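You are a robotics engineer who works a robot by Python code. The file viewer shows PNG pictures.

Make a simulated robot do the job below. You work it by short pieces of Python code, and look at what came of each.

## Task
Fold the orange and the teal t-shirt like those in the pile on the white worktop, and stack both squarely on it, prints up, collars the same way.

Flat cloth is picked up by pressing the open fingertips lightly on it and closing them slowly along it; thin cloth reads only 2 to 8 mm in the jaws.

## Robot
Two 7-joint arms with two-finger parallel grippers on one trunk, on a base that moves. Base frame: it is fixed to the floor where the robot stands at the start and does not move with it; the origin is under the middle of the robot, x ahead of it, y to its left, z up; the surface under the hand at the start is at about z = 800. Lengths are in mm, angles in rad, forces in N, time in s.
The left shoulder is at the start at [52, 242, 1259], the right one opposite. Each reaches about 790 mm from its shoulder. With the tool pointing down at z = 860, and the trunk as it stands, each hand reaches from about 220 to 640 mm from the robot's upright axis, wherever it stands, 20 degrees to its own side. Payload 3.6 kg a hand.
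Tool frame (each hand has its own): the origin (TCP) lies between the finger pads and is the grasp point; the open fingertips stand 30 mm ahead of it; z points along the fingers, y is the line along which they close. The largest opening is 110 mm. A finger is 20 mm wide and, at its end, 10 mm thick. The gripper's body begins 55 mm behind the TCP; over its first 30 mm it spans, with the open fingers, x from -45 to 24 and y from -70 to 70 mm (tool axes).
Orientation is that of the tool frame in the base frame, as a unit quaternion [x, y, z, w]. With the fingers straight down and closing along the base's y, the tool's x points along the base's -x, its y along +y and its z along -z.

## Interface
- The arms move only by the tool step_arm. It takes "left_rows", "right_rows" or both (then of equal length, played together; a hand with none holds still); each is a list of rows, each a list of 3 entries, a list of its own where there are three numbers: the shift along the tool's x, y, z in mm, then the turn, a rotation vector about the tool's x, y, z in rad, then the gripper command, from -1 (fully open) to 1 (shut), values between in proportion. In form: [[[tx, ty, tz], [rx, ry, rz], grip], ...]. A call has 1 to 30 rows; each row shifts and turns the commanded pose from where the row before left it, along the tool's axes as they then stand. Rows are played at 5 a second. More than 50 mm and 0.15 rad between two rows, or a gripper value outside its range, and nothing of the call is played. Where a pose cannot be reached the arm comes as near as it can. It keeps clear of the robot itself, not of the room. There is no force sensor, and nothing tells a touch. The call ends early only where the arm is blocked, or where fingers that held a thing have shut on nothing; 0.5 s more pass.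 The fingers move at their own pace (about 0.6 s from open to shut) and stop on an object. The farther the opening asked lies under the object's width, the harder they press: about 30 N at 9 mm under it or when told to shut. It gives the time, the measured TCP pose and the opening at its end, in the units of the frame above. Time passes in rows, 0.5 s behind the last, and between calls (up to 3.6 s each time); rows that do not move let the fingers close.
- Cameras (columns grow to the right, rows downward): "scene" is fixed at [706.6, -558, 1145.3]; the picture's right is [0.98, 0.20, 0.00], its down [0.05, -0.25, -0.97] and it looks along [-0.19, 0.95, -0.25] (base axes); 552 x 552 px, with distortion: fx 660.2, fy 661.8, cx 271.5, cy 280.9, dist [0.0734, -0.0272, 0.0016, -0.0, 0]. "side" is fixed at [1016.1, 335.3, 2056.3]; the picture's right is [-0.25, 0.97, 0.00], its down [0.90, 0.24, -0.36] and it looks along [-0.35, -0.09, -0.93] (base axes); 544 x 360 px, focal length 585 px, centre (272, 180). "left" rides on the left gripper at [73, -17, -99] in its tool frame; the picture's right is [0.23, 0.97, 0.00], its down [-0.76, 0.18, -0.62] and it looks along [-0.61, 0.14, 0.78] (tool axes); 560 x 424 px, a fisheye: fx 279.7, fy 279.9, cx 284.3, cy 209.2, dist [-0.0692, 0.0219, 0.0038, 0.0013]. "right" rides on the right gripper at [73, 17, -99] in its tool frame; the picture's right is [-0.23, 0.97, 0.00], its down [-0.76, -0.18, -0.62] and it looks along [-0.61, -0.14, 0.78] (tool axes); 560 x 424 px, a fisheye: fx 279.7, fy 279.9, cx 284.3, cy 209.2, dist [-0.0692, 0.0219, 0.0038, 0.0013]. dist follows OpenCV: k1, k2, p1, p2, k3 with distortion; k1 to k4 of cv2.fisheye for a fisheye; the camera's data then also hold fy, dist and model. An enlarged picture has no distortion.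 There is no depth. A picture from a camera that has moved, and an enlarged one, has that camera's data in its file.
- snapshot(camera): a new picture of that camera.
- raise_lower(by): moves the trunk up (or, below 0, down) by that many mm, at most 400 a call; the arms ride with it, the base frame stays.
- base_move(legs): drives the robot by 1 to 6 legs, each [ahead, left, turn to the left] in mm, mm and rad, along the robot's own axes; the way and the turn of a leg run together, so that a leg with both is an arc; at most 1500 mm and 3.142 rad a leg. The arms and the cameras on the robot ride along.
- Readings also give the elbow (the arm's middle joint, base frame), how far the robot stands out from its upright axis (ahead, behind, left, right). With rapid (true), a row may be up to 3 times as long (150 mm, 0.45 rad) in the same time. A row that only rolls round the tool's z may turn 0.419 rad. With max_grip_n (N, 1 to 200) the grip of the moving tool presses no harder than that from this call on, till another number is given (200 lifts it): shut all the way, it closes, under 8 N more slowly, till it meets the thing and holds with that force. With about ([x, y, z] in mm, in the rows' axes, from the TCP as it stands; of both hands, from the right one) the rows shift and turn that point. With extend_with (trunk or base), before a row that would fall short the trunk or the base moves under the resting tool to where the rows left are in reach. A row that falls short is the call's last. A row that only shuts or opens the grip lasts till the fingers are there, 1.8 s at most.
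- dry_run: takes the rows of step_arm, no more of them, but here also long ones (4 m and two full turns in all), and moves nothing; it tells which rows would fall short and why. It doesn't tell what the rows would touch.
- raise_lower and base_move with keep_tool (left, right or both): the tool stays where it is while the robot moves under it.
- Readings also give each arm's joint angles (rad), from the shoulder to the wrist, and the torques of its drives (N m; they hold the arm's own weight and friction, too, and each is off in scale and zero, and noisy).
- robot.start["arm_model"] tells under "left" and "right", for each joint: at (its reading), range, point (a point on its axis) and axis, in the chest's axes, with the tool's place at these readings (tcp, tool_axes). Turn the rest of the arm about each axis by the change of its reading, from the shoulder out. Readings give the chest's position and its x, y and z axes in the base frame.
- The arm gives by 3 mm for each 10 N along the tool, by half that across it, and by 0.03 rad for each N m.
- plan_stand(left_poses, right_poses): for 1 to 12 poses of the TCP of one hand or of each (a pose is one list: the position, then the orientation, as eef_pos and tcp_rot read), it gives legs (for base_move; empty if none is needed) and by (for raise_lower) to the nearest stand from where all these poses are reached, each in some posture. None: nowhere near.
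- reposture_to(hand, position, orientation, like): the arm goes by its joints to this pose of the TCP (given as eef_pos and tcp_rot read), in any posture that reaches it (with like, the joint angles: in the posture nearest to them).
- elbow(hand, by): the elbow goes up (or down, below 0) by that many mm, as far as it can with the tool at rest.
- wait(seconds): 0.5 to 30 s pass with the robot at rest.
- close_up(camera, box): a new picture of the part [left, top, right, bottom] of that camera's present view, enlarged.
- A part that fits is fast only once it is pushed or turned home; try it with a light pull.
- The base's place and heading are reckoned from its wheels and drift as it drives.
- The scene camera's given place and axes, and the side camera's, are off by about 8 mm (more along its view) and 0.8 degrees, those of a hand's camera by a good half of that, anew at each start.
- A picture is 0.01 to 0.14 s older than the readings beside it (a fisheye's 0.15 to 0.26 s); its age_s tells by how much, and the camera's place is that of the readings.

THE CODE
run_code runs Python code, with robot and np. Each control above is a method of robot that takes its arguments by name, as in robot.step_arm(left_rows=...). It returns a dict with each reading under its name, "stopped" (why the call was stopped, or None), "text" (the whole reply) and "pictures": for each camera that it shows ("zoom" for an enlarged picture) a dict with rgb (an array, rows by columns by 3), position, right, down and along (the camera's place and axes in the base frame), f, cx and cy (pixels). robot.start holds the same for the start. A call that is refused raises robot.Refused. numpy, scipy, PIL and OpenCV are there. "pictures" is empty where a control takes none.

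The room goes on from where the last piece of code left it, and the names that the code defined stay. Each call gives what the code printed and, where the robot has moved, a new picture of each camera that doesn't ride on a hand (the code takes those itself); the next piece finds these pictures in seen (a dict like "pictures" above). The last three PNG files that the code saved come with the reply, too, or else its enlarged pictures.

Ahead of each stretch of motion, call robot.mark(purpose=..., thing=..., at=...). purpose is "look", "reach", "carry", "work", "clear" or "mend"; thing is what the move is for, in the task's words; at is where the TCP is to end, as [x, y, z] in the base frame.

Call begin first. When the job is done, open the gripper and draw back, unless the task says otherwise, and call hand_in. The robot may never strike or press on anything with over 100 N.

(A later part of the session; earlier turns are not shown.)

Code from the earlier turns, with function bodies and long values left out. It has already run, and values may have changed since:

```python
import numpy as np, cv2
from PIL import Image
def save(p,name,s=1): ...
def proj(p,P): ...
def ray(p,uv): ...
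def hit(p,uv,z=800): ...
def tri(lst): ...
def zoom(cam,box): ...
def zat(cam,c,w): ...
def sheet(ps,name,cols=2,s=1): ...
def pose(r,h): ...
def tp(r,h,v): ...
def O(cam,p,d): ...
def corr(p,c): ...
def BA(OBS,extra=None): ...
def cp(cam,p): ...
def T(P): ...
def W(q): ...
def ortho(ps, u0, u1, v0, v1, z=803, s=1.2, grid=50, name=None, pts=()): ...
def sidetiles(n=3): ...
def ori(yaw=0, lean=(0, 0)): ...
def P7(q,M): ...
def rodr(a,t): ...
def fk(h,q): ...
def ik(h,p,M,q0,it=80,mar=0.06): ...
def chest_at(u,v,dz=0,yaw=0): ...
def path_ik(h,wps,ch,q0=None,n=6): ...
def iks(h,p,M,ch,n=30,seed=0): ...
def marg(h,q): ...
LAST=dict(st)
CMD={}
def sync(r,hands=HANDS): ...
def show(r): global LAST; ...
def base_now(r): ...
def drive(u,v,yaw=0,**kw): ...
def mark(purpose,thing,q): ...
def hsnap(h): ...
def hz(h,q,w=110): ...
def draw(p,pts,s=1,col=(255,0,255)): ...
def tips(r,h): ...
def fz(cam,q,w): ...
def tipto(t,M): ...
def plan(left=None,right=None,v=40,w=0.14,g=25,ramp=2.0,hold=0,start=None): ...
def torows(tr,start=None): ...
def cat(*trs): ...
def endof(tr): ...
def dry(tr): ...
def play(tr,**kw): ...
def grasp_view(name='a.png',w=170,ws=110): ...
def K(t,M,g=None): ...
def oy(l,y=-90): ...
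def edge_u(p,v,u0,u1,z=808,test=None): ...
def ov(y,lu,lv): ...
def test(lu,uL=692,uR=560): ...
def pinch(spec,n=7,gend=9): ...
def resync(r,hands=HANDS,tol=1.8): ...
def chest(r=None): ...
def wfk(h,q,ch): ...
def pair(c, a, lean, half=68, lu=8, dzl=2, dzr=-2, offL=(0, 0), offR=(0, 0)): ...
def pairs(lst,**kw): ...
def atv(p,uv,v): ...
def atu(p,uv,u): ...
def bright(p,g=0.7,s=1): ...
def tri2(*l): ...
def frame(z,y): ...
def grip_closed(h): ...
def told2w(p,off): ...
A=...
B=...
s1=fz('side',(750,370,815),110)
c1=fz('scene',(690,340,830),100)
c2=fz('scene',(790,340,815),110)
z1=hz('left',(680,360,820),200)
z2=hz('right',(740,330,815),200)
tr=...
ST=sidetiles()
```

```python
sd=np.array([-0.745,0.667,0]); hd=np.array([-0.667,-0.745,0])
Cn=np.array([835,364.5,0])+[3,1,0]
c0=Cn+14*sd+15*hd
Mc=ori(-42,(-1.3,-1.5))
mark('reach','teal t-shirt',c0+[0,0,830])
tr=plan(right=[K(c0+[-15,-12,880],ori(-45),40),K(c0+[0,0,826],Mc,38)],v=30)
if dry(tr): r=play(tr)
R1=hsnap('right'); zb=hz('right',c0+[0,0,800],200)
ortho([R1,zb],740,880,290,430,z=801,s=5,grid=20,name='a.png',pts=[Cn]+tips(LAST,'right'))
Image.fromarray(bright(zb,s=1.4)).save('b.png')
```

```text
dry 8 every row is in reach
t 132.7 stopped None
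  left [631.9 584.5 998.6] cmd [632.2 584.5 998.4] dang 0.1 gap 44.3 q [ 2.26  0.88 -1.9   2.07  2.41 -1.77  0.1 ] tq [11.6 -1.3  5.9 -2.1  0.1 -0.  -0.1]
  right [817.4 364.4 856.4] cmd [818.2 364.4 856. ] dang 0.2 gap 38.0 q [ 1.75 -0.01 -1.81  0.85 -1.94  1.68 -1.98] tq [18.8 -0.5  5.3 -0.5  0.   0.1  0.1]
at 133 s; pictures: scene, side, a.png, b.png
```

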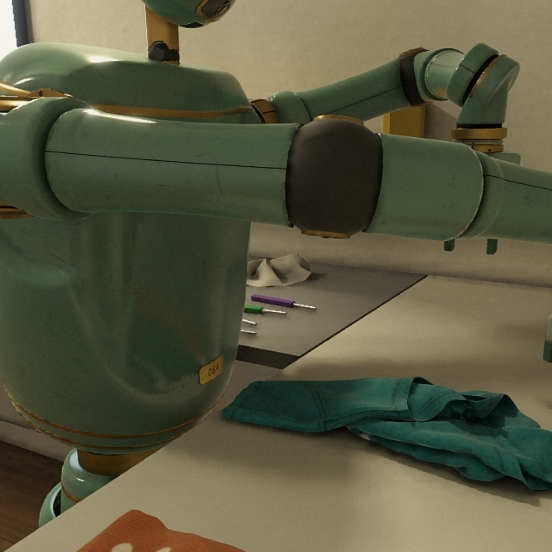

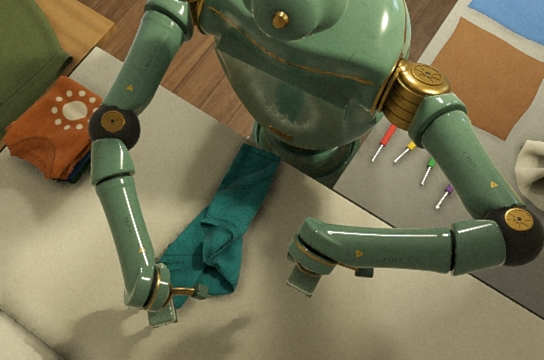

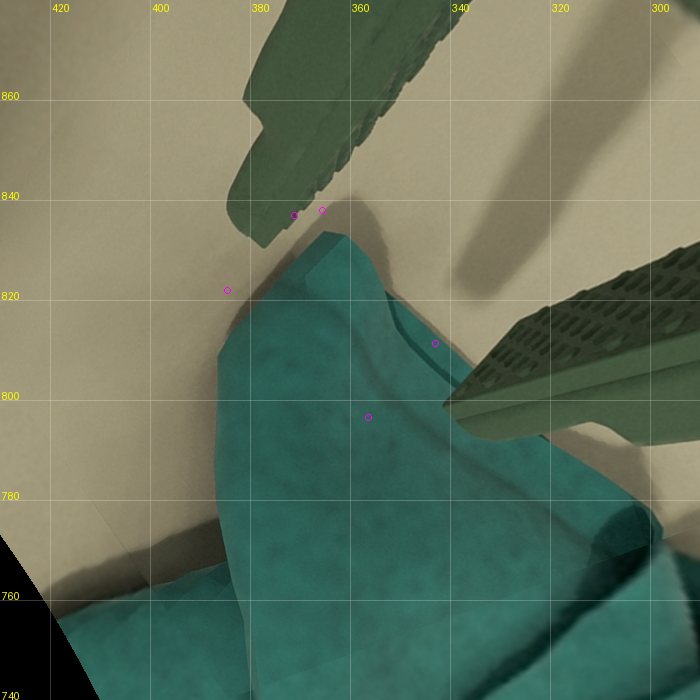

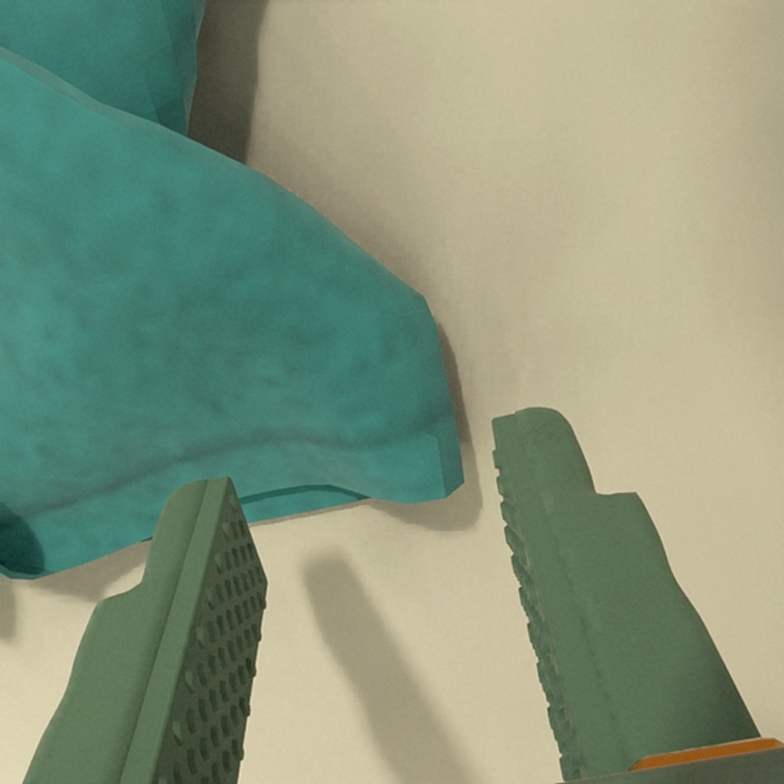

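```python
c1_=c0+3*hd+1*sd
mark('reach','teal t-shirt',c1_+[0,0,828])
r=play(plan(right=[K(c1_+[0,0,795.5],Mc,38)],v=12,ramp=1))
give=T(pose(r,'right')[0])[2]-CMD['right'][0][2]; print('give',give)
if 0.8<give<6:
    r=play(pinch({'right':(c1_+12*hd+[0,0,795.5+give-2.5],Mc)},n=6))
zb=hz('right',c1_+[0,0,805],200); Image.fromarray(bright(zb,s=1.4)).save('b.png')
```

```text
t 133.8 stopped None
  left [631.4 584.5 999.1] cmd [632.2 584.5 998.4] dang 0.1 gap 44.3 q [ 2.26  0.88 -1.9   2.07  2.41 -1.77  0.1 ] tq [10.6 -2.2  5.9 -2.1 -0.   0.  -0.1]
  right [815.1 363.  827.6] cmd [815.5 362.9 825.5] dang 0.2 gap 37.8 q [ 1.7  -0.02 -1.82  0.82 -1.95  1.63 -1.97] tq [16.1 -1.5  4.2 -0.9  0.1  0.   0.1]
give 2.118001089003542
t 135.5 stopped None
  left [631.5 584.5 998.8] cmd [632.2 584.5 998.4] dang 0.1 gap 44.3 q [ 2.26  0.88 -1.9   2.07  2.41 -1.77  0.1 ] tq [11.7 -2.4  5.8 -1.4  0.1  0.  -0.1]
  right [807.6 354.5 827.8] cmd [807.5 353.9 825.1] dang 0.2 gap 4.1 q [ 1.71  0.03 -1.82  0.93 -1.96  1.62 -1.91] tq [15.5 -0.2  3.6  0.3  0.1  0.3  0.1]
at 136 s; pictures: scene, side, b.png
```

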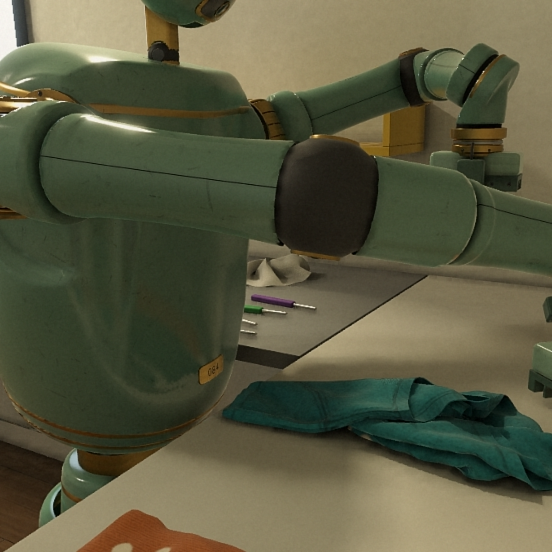

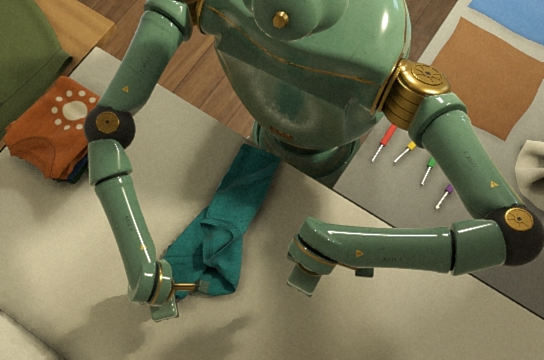

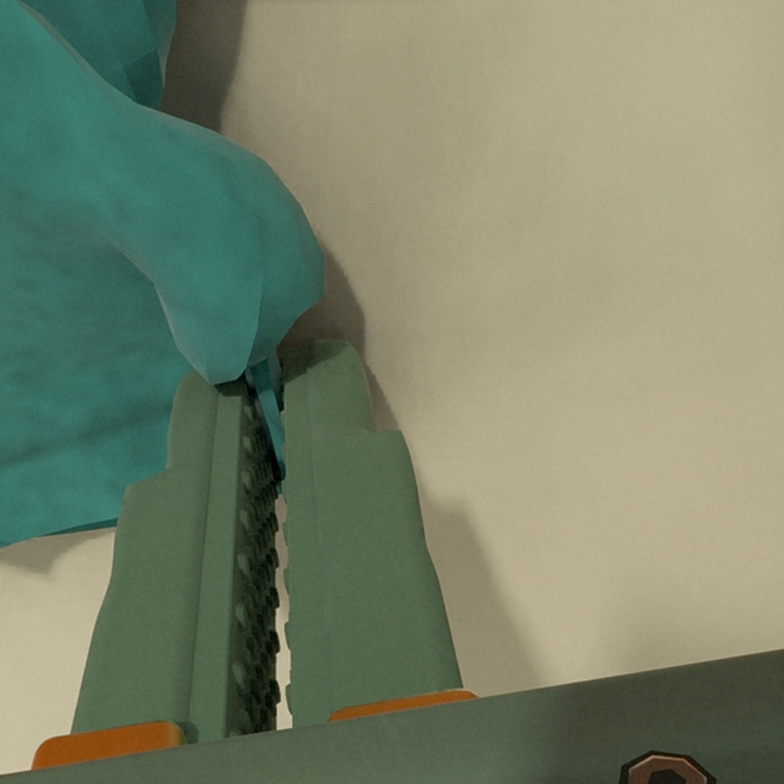

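```python
mark('work','teal t-shirt',(765,135,915))
tr=plan(right=[K((803,340,850),ori(-48)),K((785,250,900),ori(-70)),K((765,135,885),ori(-90))],v=28)
if dry(tr): r=play(tr)
ST=sidetiles()
ortho(ST,350,1000,0,700,z=808,s=1.5,name='a.png')
s1=fz('side',(750,350,815),130); Image.fromarray(bright(s1,s=2.2)).save('b.png')
Image.fromarray(bright(fz('scene',(700,330,830),230),s=1.8)).save('c.png')
```

```text
dry 13 every row is in reach
t 138.6 stopped None
  left [631.8 584.4 998.8] cmd [632.2 584.5 998.4] dang 0.0 gap 44.3 q [ 2.26  0.88 -1.9   2.07  2.41 -1.77  0.1 ] tq [11.9 -2.4  6.2 -1.8  0.1 -0.  -0.1]
  right [765.1 135.2 915.1] cmd [765. 135. 915.] dang 0.4 gap 4.0 q [ 1.89  0.8  -1.75  1.68 -2.05  1.76 -1.16] tq [15.9 -1.4  7.2 -0.7 -0.   0.2  0. ]
at 140 s; pictures: scene, side, a.png, b.png, c.png
```

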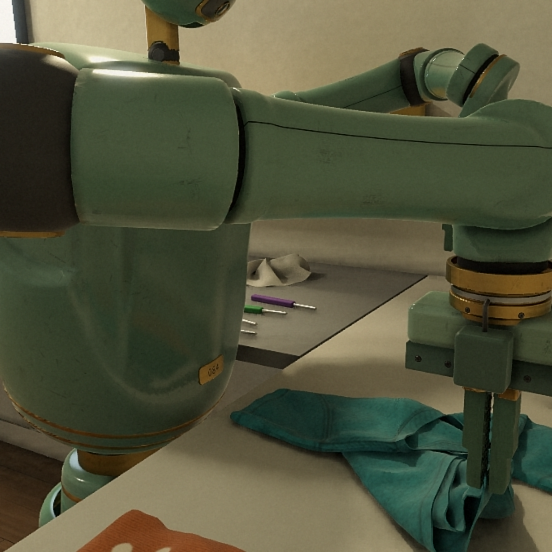

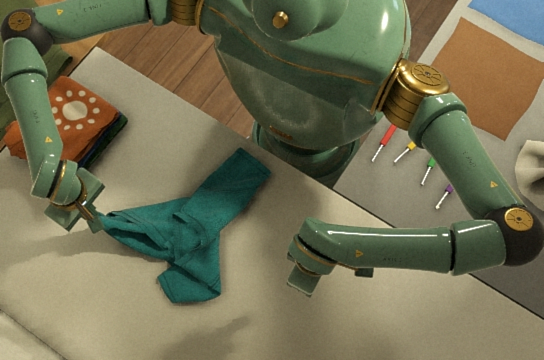

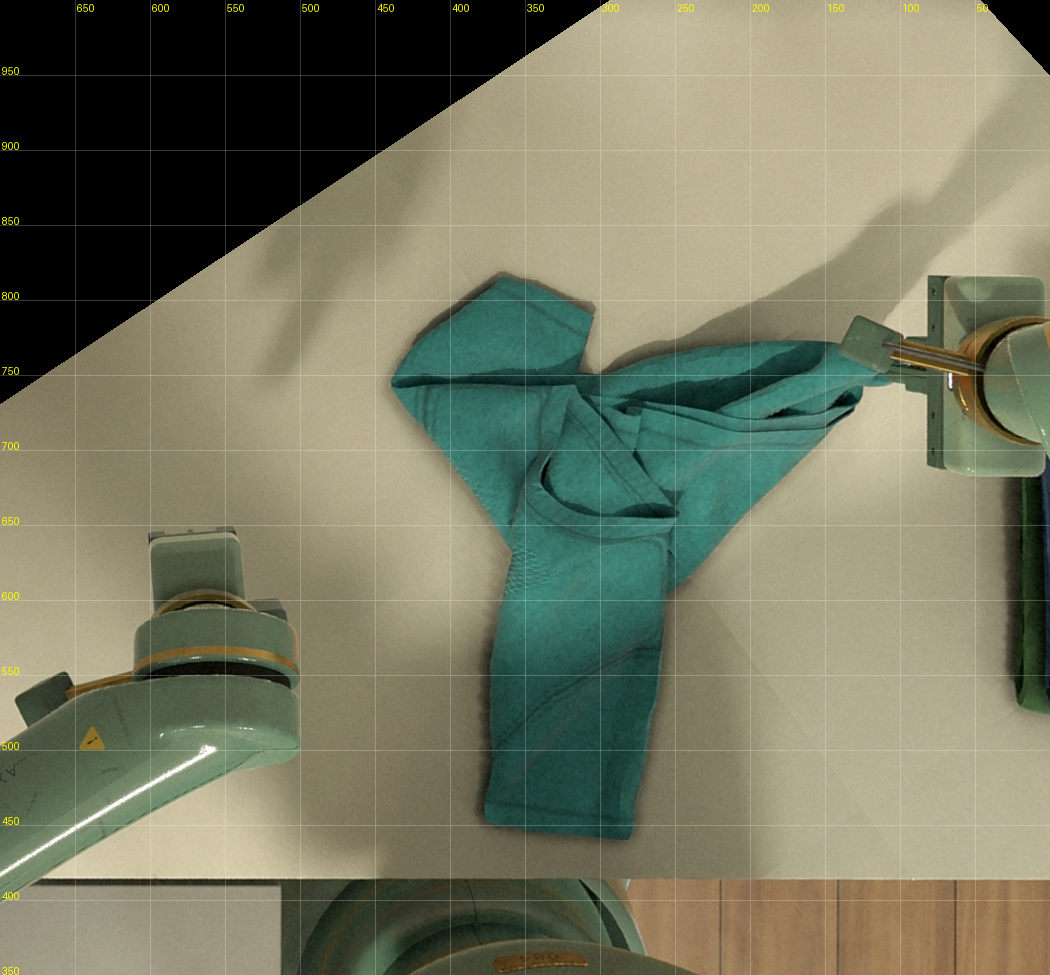

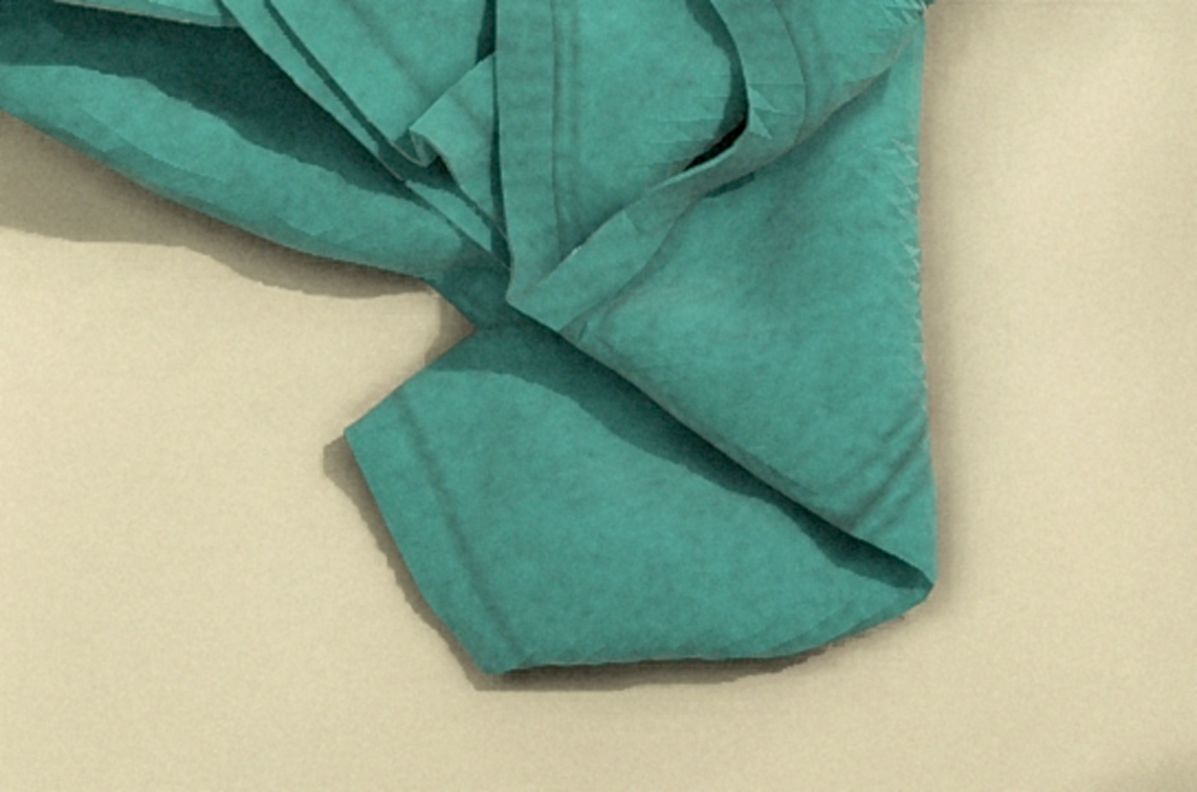

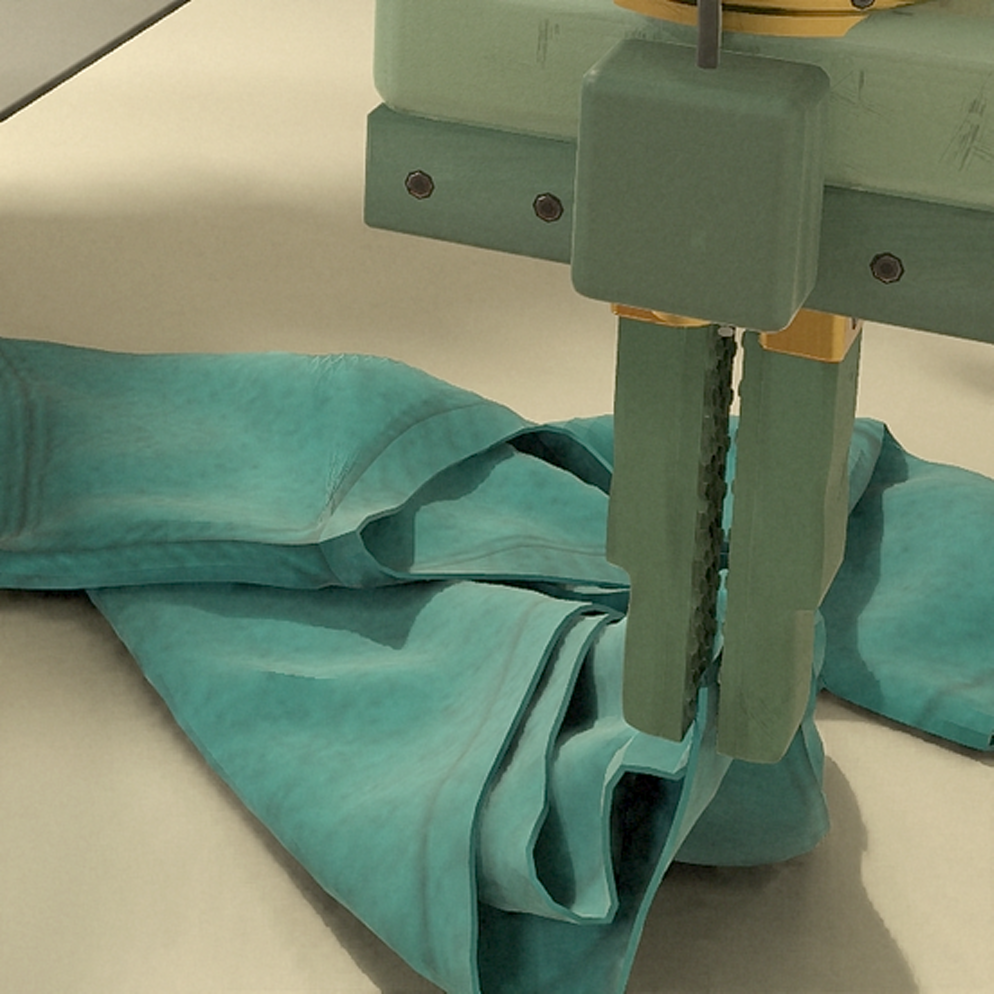

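```python
resync(LAST,['left'])
Ms=ori(-90,(-2.5,0))
mark('reach','teal t-shirt',(803,364,832))
tr=plan(left=[K((760,430,900),ori(-90),40),K((802,364,832),Ms,40)],v=36)
if dry(tr): r=play(tr)
L1=hsnap('left'); za=hz('left',(800,366,805),200)
ortho([L1,za],730,870,290,450,z=807,s=5,grid=20,name='a.png',pts=tips(LAST,'left'))
Image.fromarray(bright(za,s=1.4)).save('b.png')
```

```text
dry 11 every row is in reach
t 142.3 stopped None
  left [802.4 364.  862. ] cmd [803.3 364.  862. ] dang 0.4 gap 41.2 q [ 1.75 -0.09 -1.79  0.81  2.25 -1.71 -0.24] tq [17.6  0.3  3.9 -1.3  0.   0.1 -0.1]
  right [765.3 135.4 915.3] cmd [765. 135. 915.] dang 0.2 gap 4.0 q [ 1.89  0.79 -1.75  1.68 -2.05  1.76 -1.16] tq [14.8 -0.7  7.5 -0.3  0.   0.1  0.1]
at 143 s; pictures: scene, side, a.png, b.png
```

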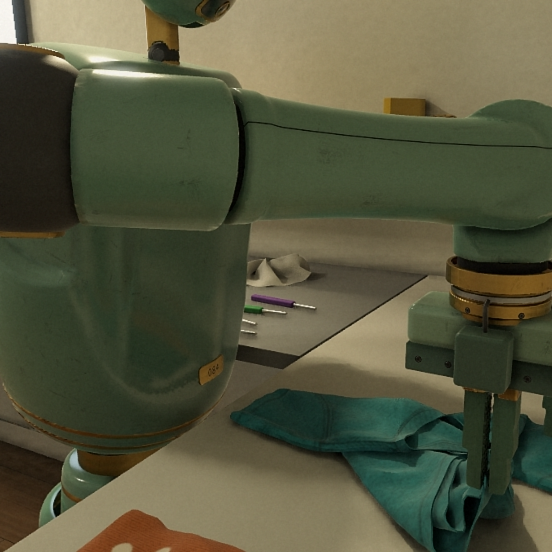

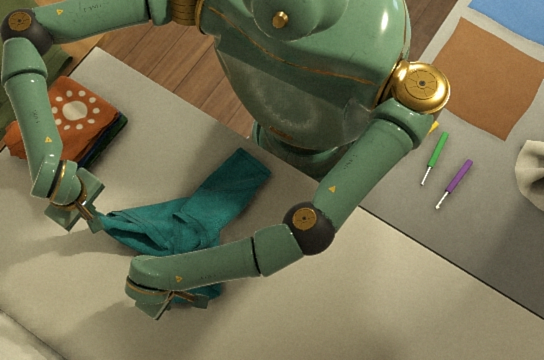

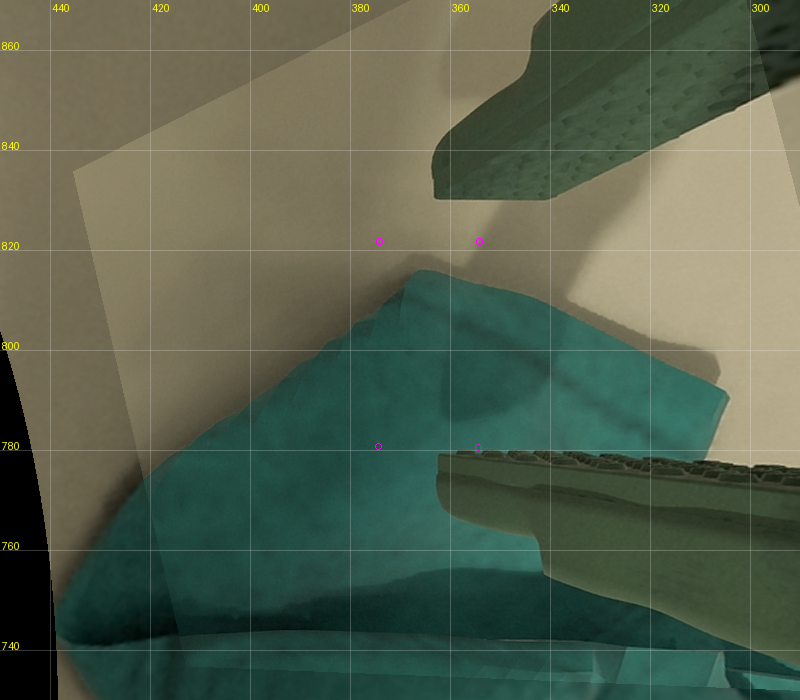

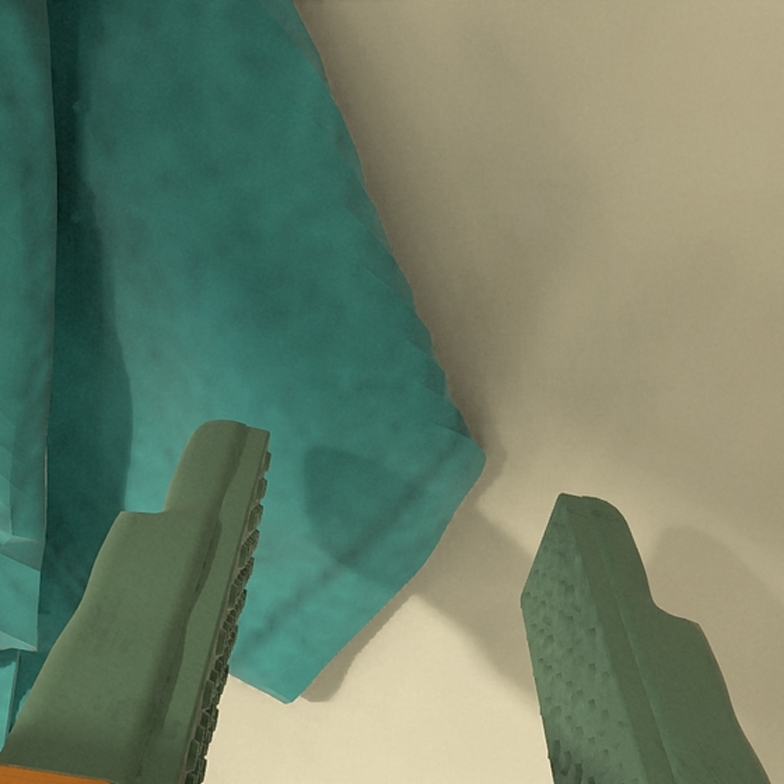

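```python
mark('reach','teal t-shirt',(802,366,832))
r=play(plan(left=[K((801.5,366,800.5),Ms,38)],v=12,ramp=1))
give=T(pose(r,'left')[0])[2]-CMD['left'][0][2]; print('give',give)
if 0.8<give<7:
    r=play(pinch({'left':((789,366,800.5+give-2.5),ori(-90,(-5,0)))},n=6))
za=hz('left',(790,366,805),200); Image.fromarray(bright(za,s=1.4)).save('b.png')
```

```text
t 144.5 stopped None
  left [802.5 365.8 833.9] cmd [802.8 366.  830.5] dang 0.3 gap 38.3 q [ 1.71 -0.11 -1.84  0.77  2.23 -1.64 -0.3 ] tq [13.1 -0.1  2.1 -1.2 -0.1 -0.2 -0.2]
  right [764.4 135.1 915.9] cmd [765. 135. 915.] dang 0.2 gap 4.0 q [ 1.89  0.8  -1.75  1.68 -2.05  1.76 -1.16] tq [14.8 -1.   7.7 -0.2 -0.   0.   0.1]
give 3.4285533525442133
t 146.4 stopped None
  left [791.6 366.3 834.5] cmd [791.6 366.  831.3] dang 0.1 gap 3.2 q [ 1.71 -0.1  -1.83  0.8   2.27 -1.68 -0.27] tq [12.9  0.1  2.3 -0.3  0.2 -0.1 -0.1]
  right [764.6 135.2 915.7] cmd [765. 135. 915.] dang 0.2 gap 4.0 q [ 1.89  0.8  -1.75  1.68 -2.05  1.76 -1.16] tq [15.  -1.3  8.  -0.2 -0.   0.   0.1]
at 146 s; pictures: scene, side, b.png
```

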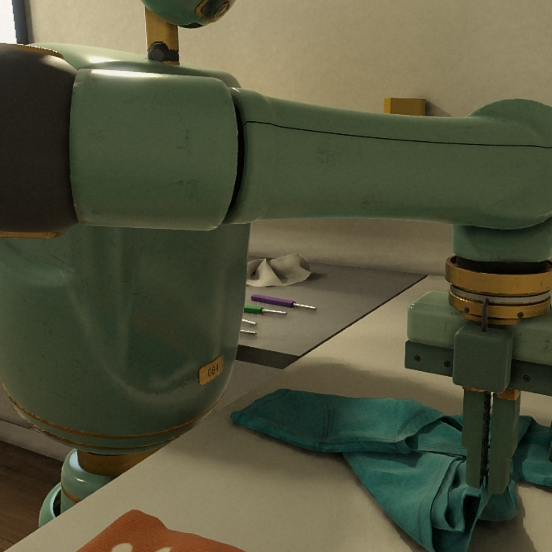

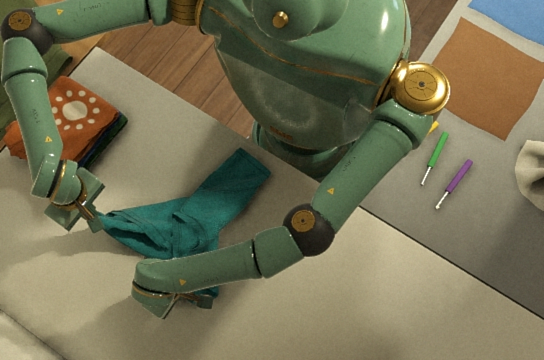

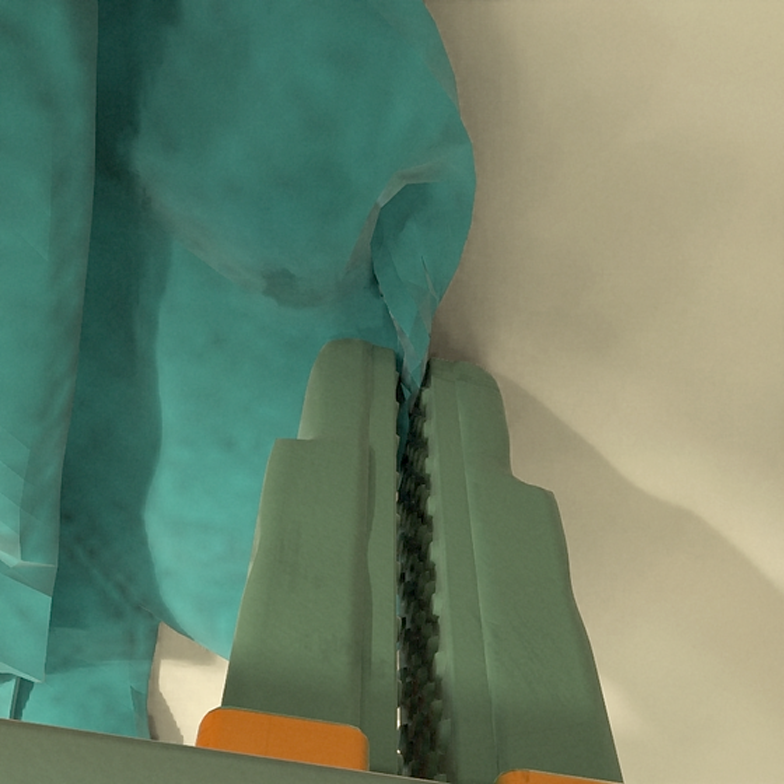

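```python
resync(LAST,tol=5)
mark('work','teal t-shirt',(630,440,1335))
tr=plan(left=[K((775,380,890),ori(-90,(0,0))),K((715,415,990),ori(-90,(5,-4))),K((650,438,1090),ori(-90,(8,-8)))],
        right=[K((760,137,895),ori(-90,(0,0))),K((712,148,945),ori(-90,(5,4))),K((650,153,1022),ori(-90,(8,8)))],v=28)
if dry(tr):
    r=play(tr)
    if min(r['left_finger_gap'],r['right_finger_gap'])>1.2:
        r=robot.raise_lower(by=225); sync(r); grip_closed('left'); grip_closed('right'); show(r); print(T(r['chest position']))
Image.fromarray(bright(robot.snapshot(camera='scene')['pictures']['scene'],s=2)).save('a.png')
h3=cp('side',zoom('side',[70,120,370,320])); Image.fromarray(bright(h3,s=2)).save('b.png')
L1=hsnap('left'); R1=hsnap('right'); sheet([bright(L1),bright(R1)],'c.png',s=1.3)
```

```text
dry 15 every row is in reach
t 150.0 stopped None
  left [ 645.6  441.5 1119.5] cmd [ 645.8  442.2 1119.4] dang 0.5 gap 3.2 q [ 2.4   0.52 -1.68  1.87  2.58 -1.73  0.22] tq [11.8 -0.2  5.8 -3.7 -0.1  0.  -0.1]
  right [ 645.2  149.  1051.5] cmd [ 645.8  148.8 1051.4] dang 0.4 gap 4.0 q [ 2.13  1.04 -1.52  2.21 -1.93  1.92 -0.91] tq [11.2 -3.   6.5 -2.1 -0.  -0.  -0. ]
t 153.4 stopped None
  left [ 645.8  441.7 1343.9] cmd [ 645.8  441.7 1343.9] dang 0.0 gap 3.2 q [ 2.09  0.46 -1.6   1.65  2.53 -1.86  0.14] tq [14.4 -0.1  6.6 -3.   0.1  0.  -0.1]
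  right [ 646.6  148.6 1276.2] cmd [ 646.6  148.6 1276.2] dang 0.0 gap 4.0 q [ 1.86  0.94 -1.48  1.98 -2.02  1.95 -1.06] tq [13.2 -2.1  6.9 -1.3  0.1  0.   0.1]
[ 222.595  334.06  1344.   ]
at 155 s; pictures: scene, side, a.png, b.png, c.png
```

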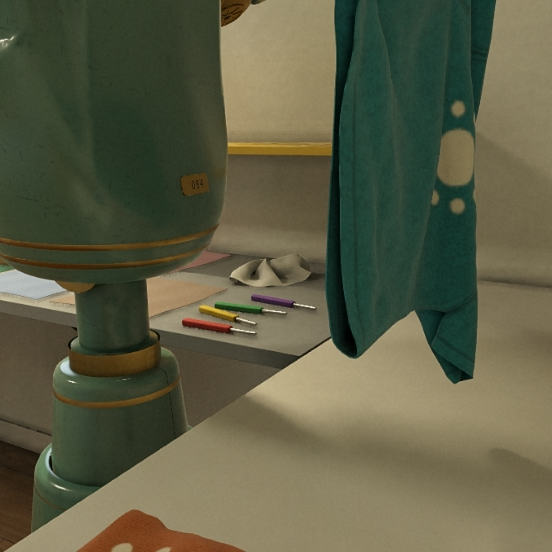

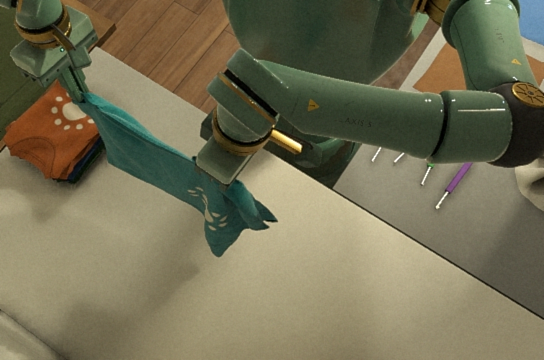

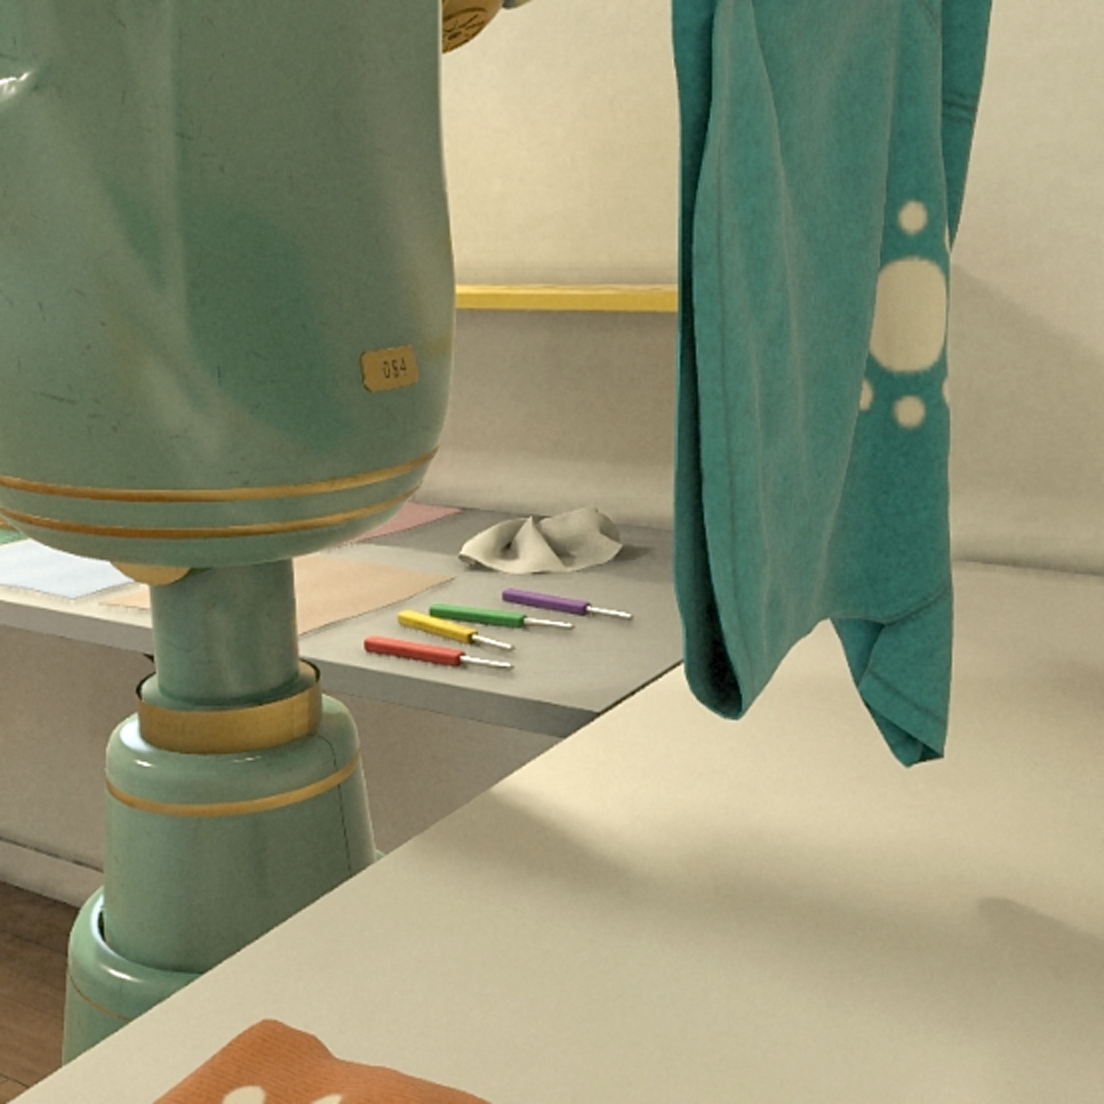

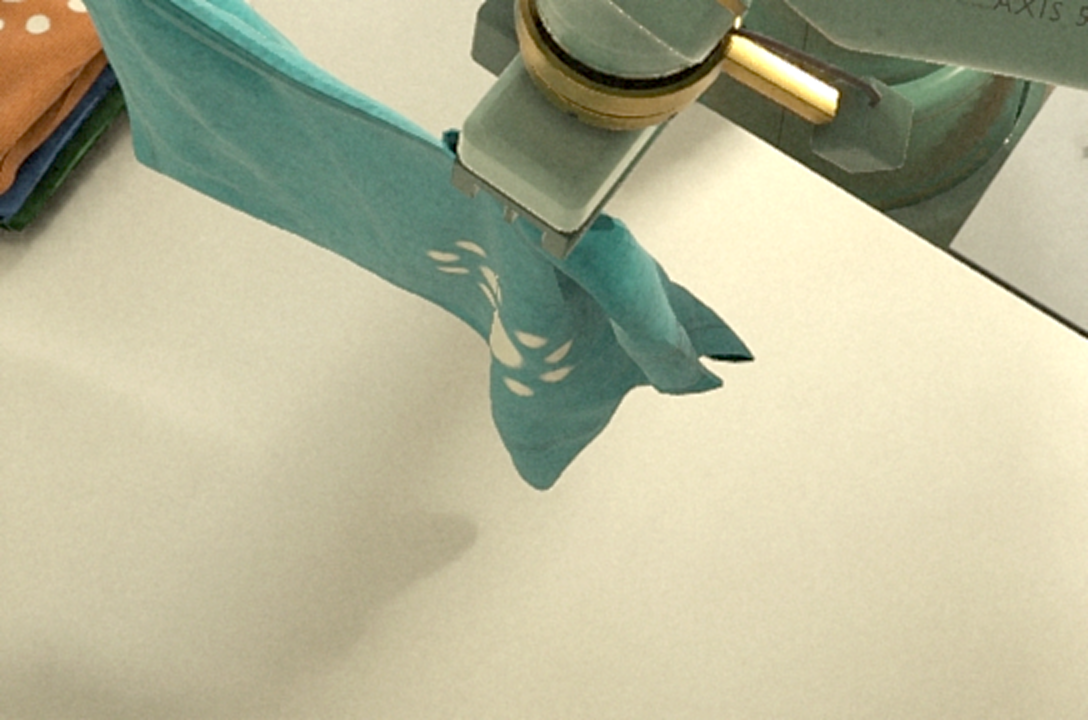

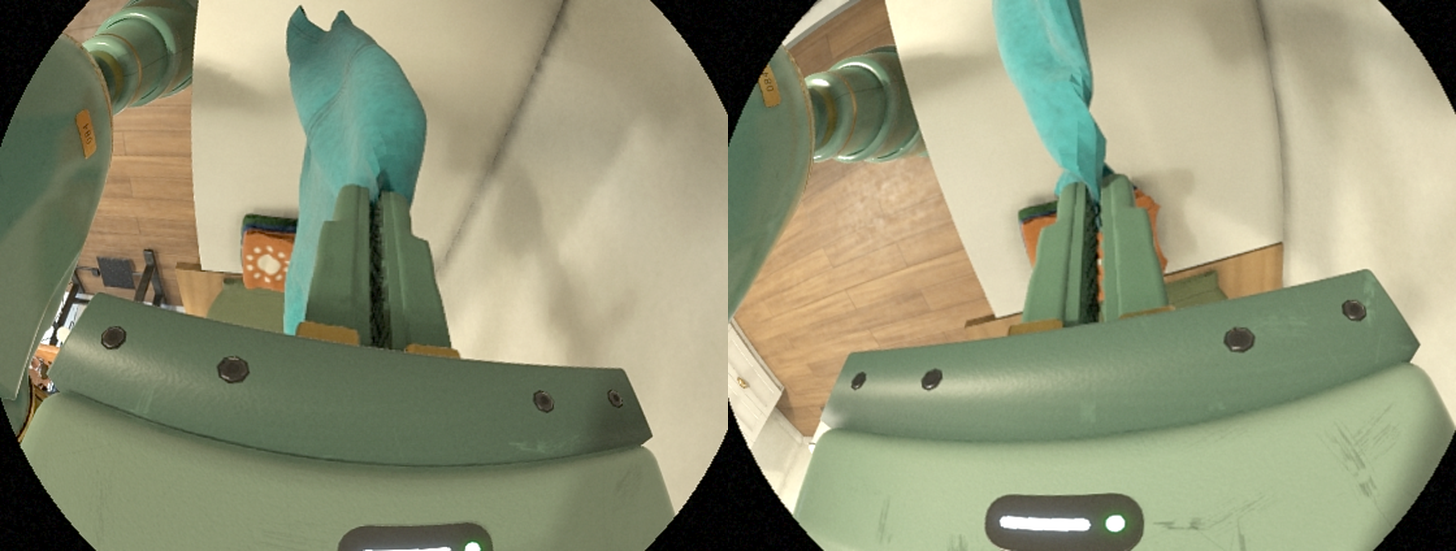

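```python
print(T(tp(LAST,'left',(0,0,30))),T(tp(LAST,'right',(0,0,30))))
mark('work','teal t-shirt',(475,440,1320))
tr=plan(left=[K((475,440,1290),ori(-90,(-2,-14)),0)],right=[K((475,140,1268),ori(-90,(-2,14)),0)],v=20,ramp=4,hold=2)
if dry(tr): r=play(tr)
Image.fromarray(bright(robot.snapshot(camera='scene')['pictures']['scene'],s=2)).save('a.png')
h3=cp('side',zoom('side',[120,40,390,220])); Image.fromarray(bright(h3,s=2)).save('b.png')
L1=hsnap('left'); R1=hsnap('right'); sheet([bright(L1),bright(R1)],'c.png',s=1.3)
```

```text
[ 650.142  437.606 1314.498] [ 650.624  152.67  1246.757]
dry 15 every row is in reach
t 158.2 stopped None
  left [ 475.5  447.2 1320.6] cmd [ 476.   447.3 1319.1] dang 0.3 gap 3.2 q [ 2.14  0.71 -1.53  2.23  2.69 -1.66  0.38] tq [ 9.6 -1.   5.1 -3.5  0.2  0.1 -0. ]
  right [ 474.5  132.3 1297.1] cmd [ 476.   132.7 1297.1] dang 0.4 gap 4.0 q [ 1.86  1.23 -1.22  2.45 -1.63  1.98 -0.81] tq [ 7.2 -1.8  4.9 -2.6  0.1 -0.1 -0. ]
at 161 s; pictures: scene, side, a.png, b.png, c.png
```

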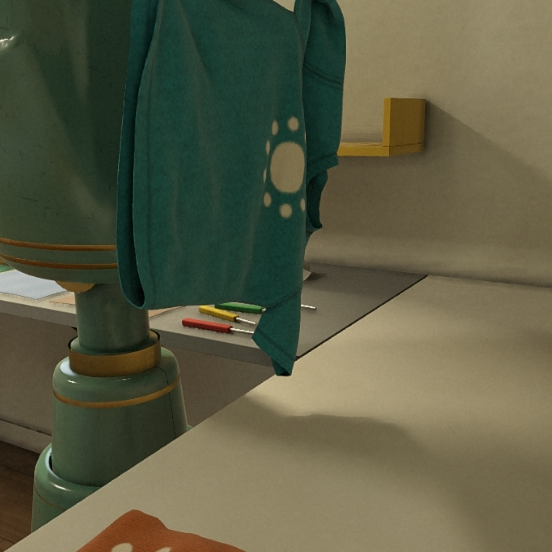

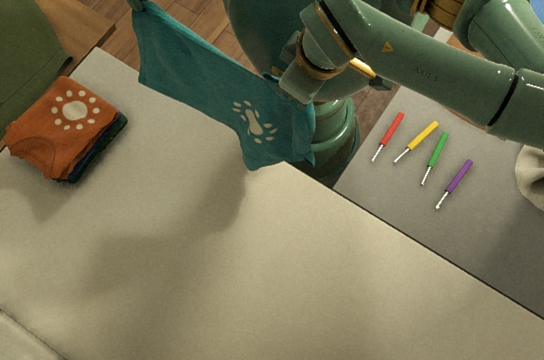

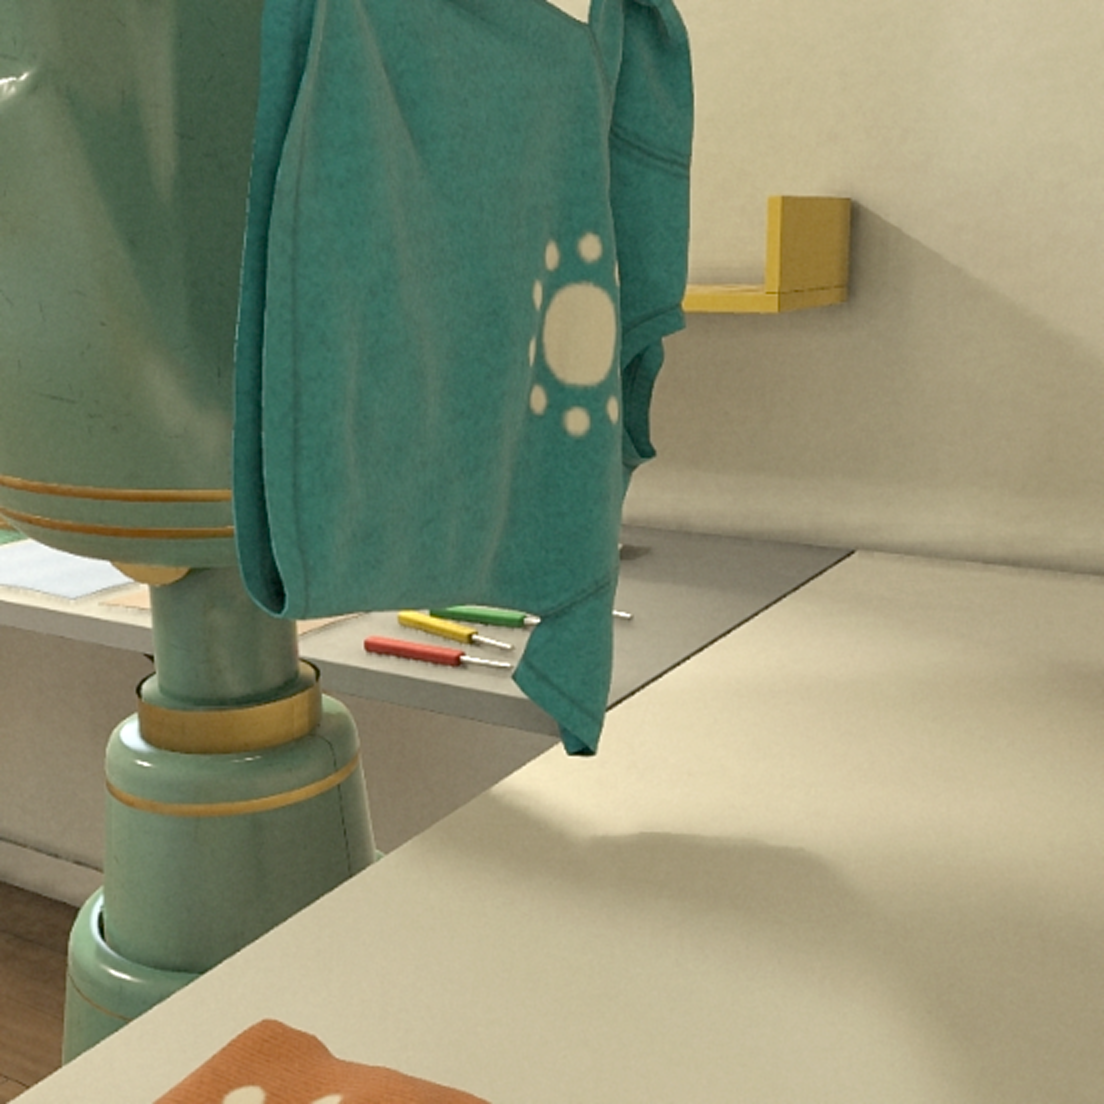

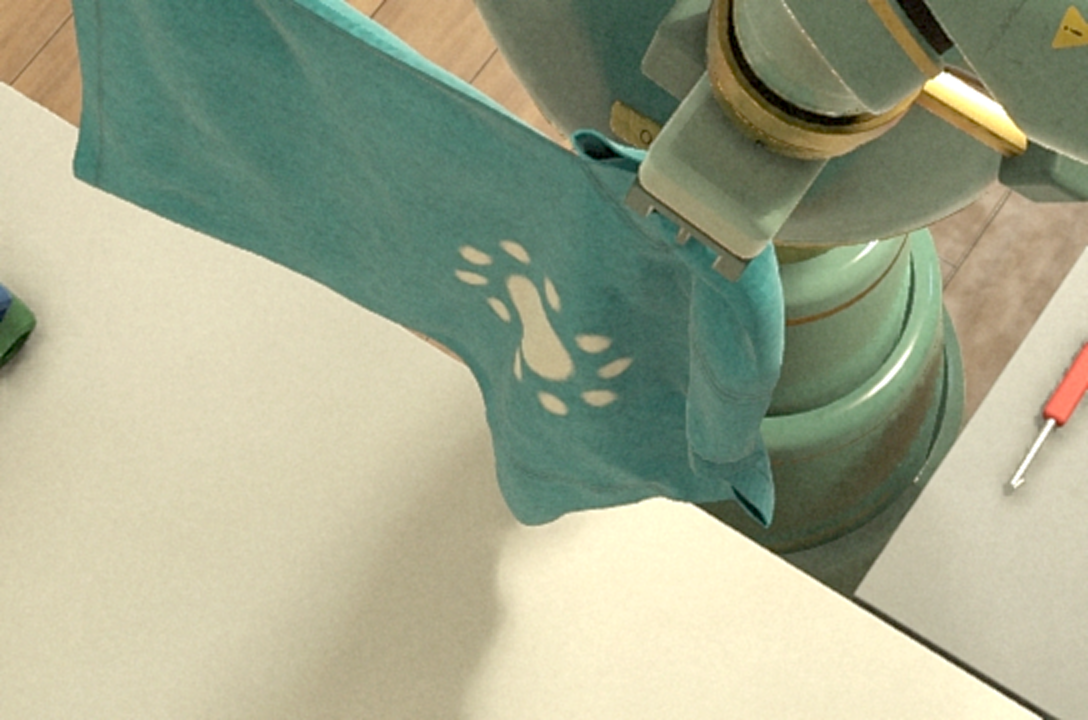

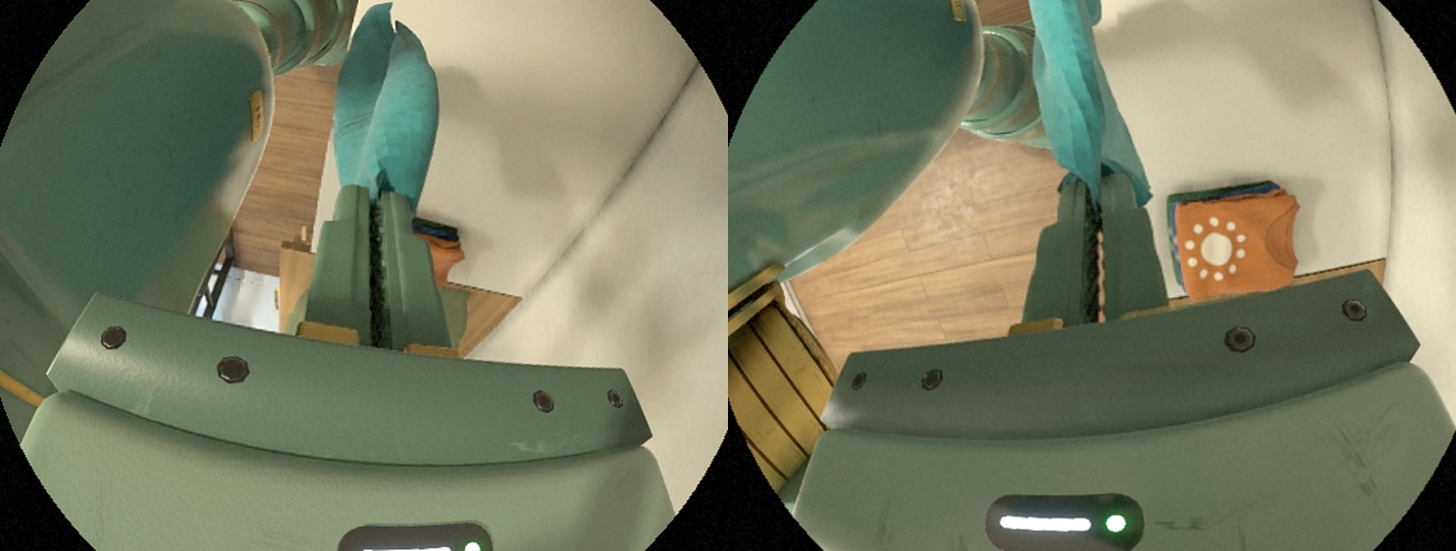

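```python
resync(LAST,tol=2.5)
def two(lst,vL=440,vR=140):
    return dict(left=[K((u+dl,vL,z+dz),ori(-90,(l,-s))) for u,z,l,s,dz,dl in lst],right=[K((u,vR,z),ori(-90,(l,s))) for u,z,l,s,dz,dl in lst])
A=plan(**two([(484,1238,0,13,22,0),(540,1175,3,12,22,0),(630,1090,8,9,22,0),(715,1008,14,6,22,0)]),v=26,ramp=2.5)
if dry(A):
    mark('work','teal t-shirt',(708,443,1059))
    r=play(A)
    r=robot.raise_lower(by=-222,keep_tool='both'); sync(r); grip_closed('left'); grip_closed('right'); show(r); print(T(r['chest position']))
ST=sidetiles()
ortho(ST,400,1000,0,700,z=806,s=1.5,name='a.png')
Image.fromarray(bright(robot.snapshot(camera='scene')['pictures']['scene'],s=2)).save('b.png')
```

```text
dry 17 every row is in reach
t 164.5 stopped None
  left [ 705.7  442.8 1059.2] cmd [ 707.8  443.1 1058.9] dang 0.5 gap 3.2 q [ 1.49  0.41 -1.72  1.57  1.67 -1.39 -0.03] tq [15.3  0.3  6.8  0.6 -0.1  0.1 -0.1]
  right [ 707.8  138.2 1038. ] cmd [ 707.8  136.9 1036.9] dang 0.3 gap 4.0 q [ 1.35  0.88 -1.61  1.8  -2.35  1.36 -0.88] tq [14.   1.4  7.7  1.7 -0.2 -0.2  0.1]
t 168.7 stopped None
  left [ 705.5  442.5 1059.7] cmd [ 705.5  442.5 1059.7] dang 0.0 gap 3.2 q [ 2.12  0.49 -1.58  1.81  2.25 -1.77  0.22] tq [13.8 -0.1  6.5 -2.2 -0.2  0.  -0.2]
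  right [ 708.   137.9 1038.4] cmd [ 708.   137.9 1038.4] dang 0.0 gap 4.0 q [ 1.98  1.   -1.44  2.08 -2.14  1.92 -1.02] tq [11.5 -2.4  6.9 -1.1 -0.2 -0.2  0. ]
[ 282.25   338.724 1122.3  ]
at 170 s; pictures: scene, side, a.png, b.png
```

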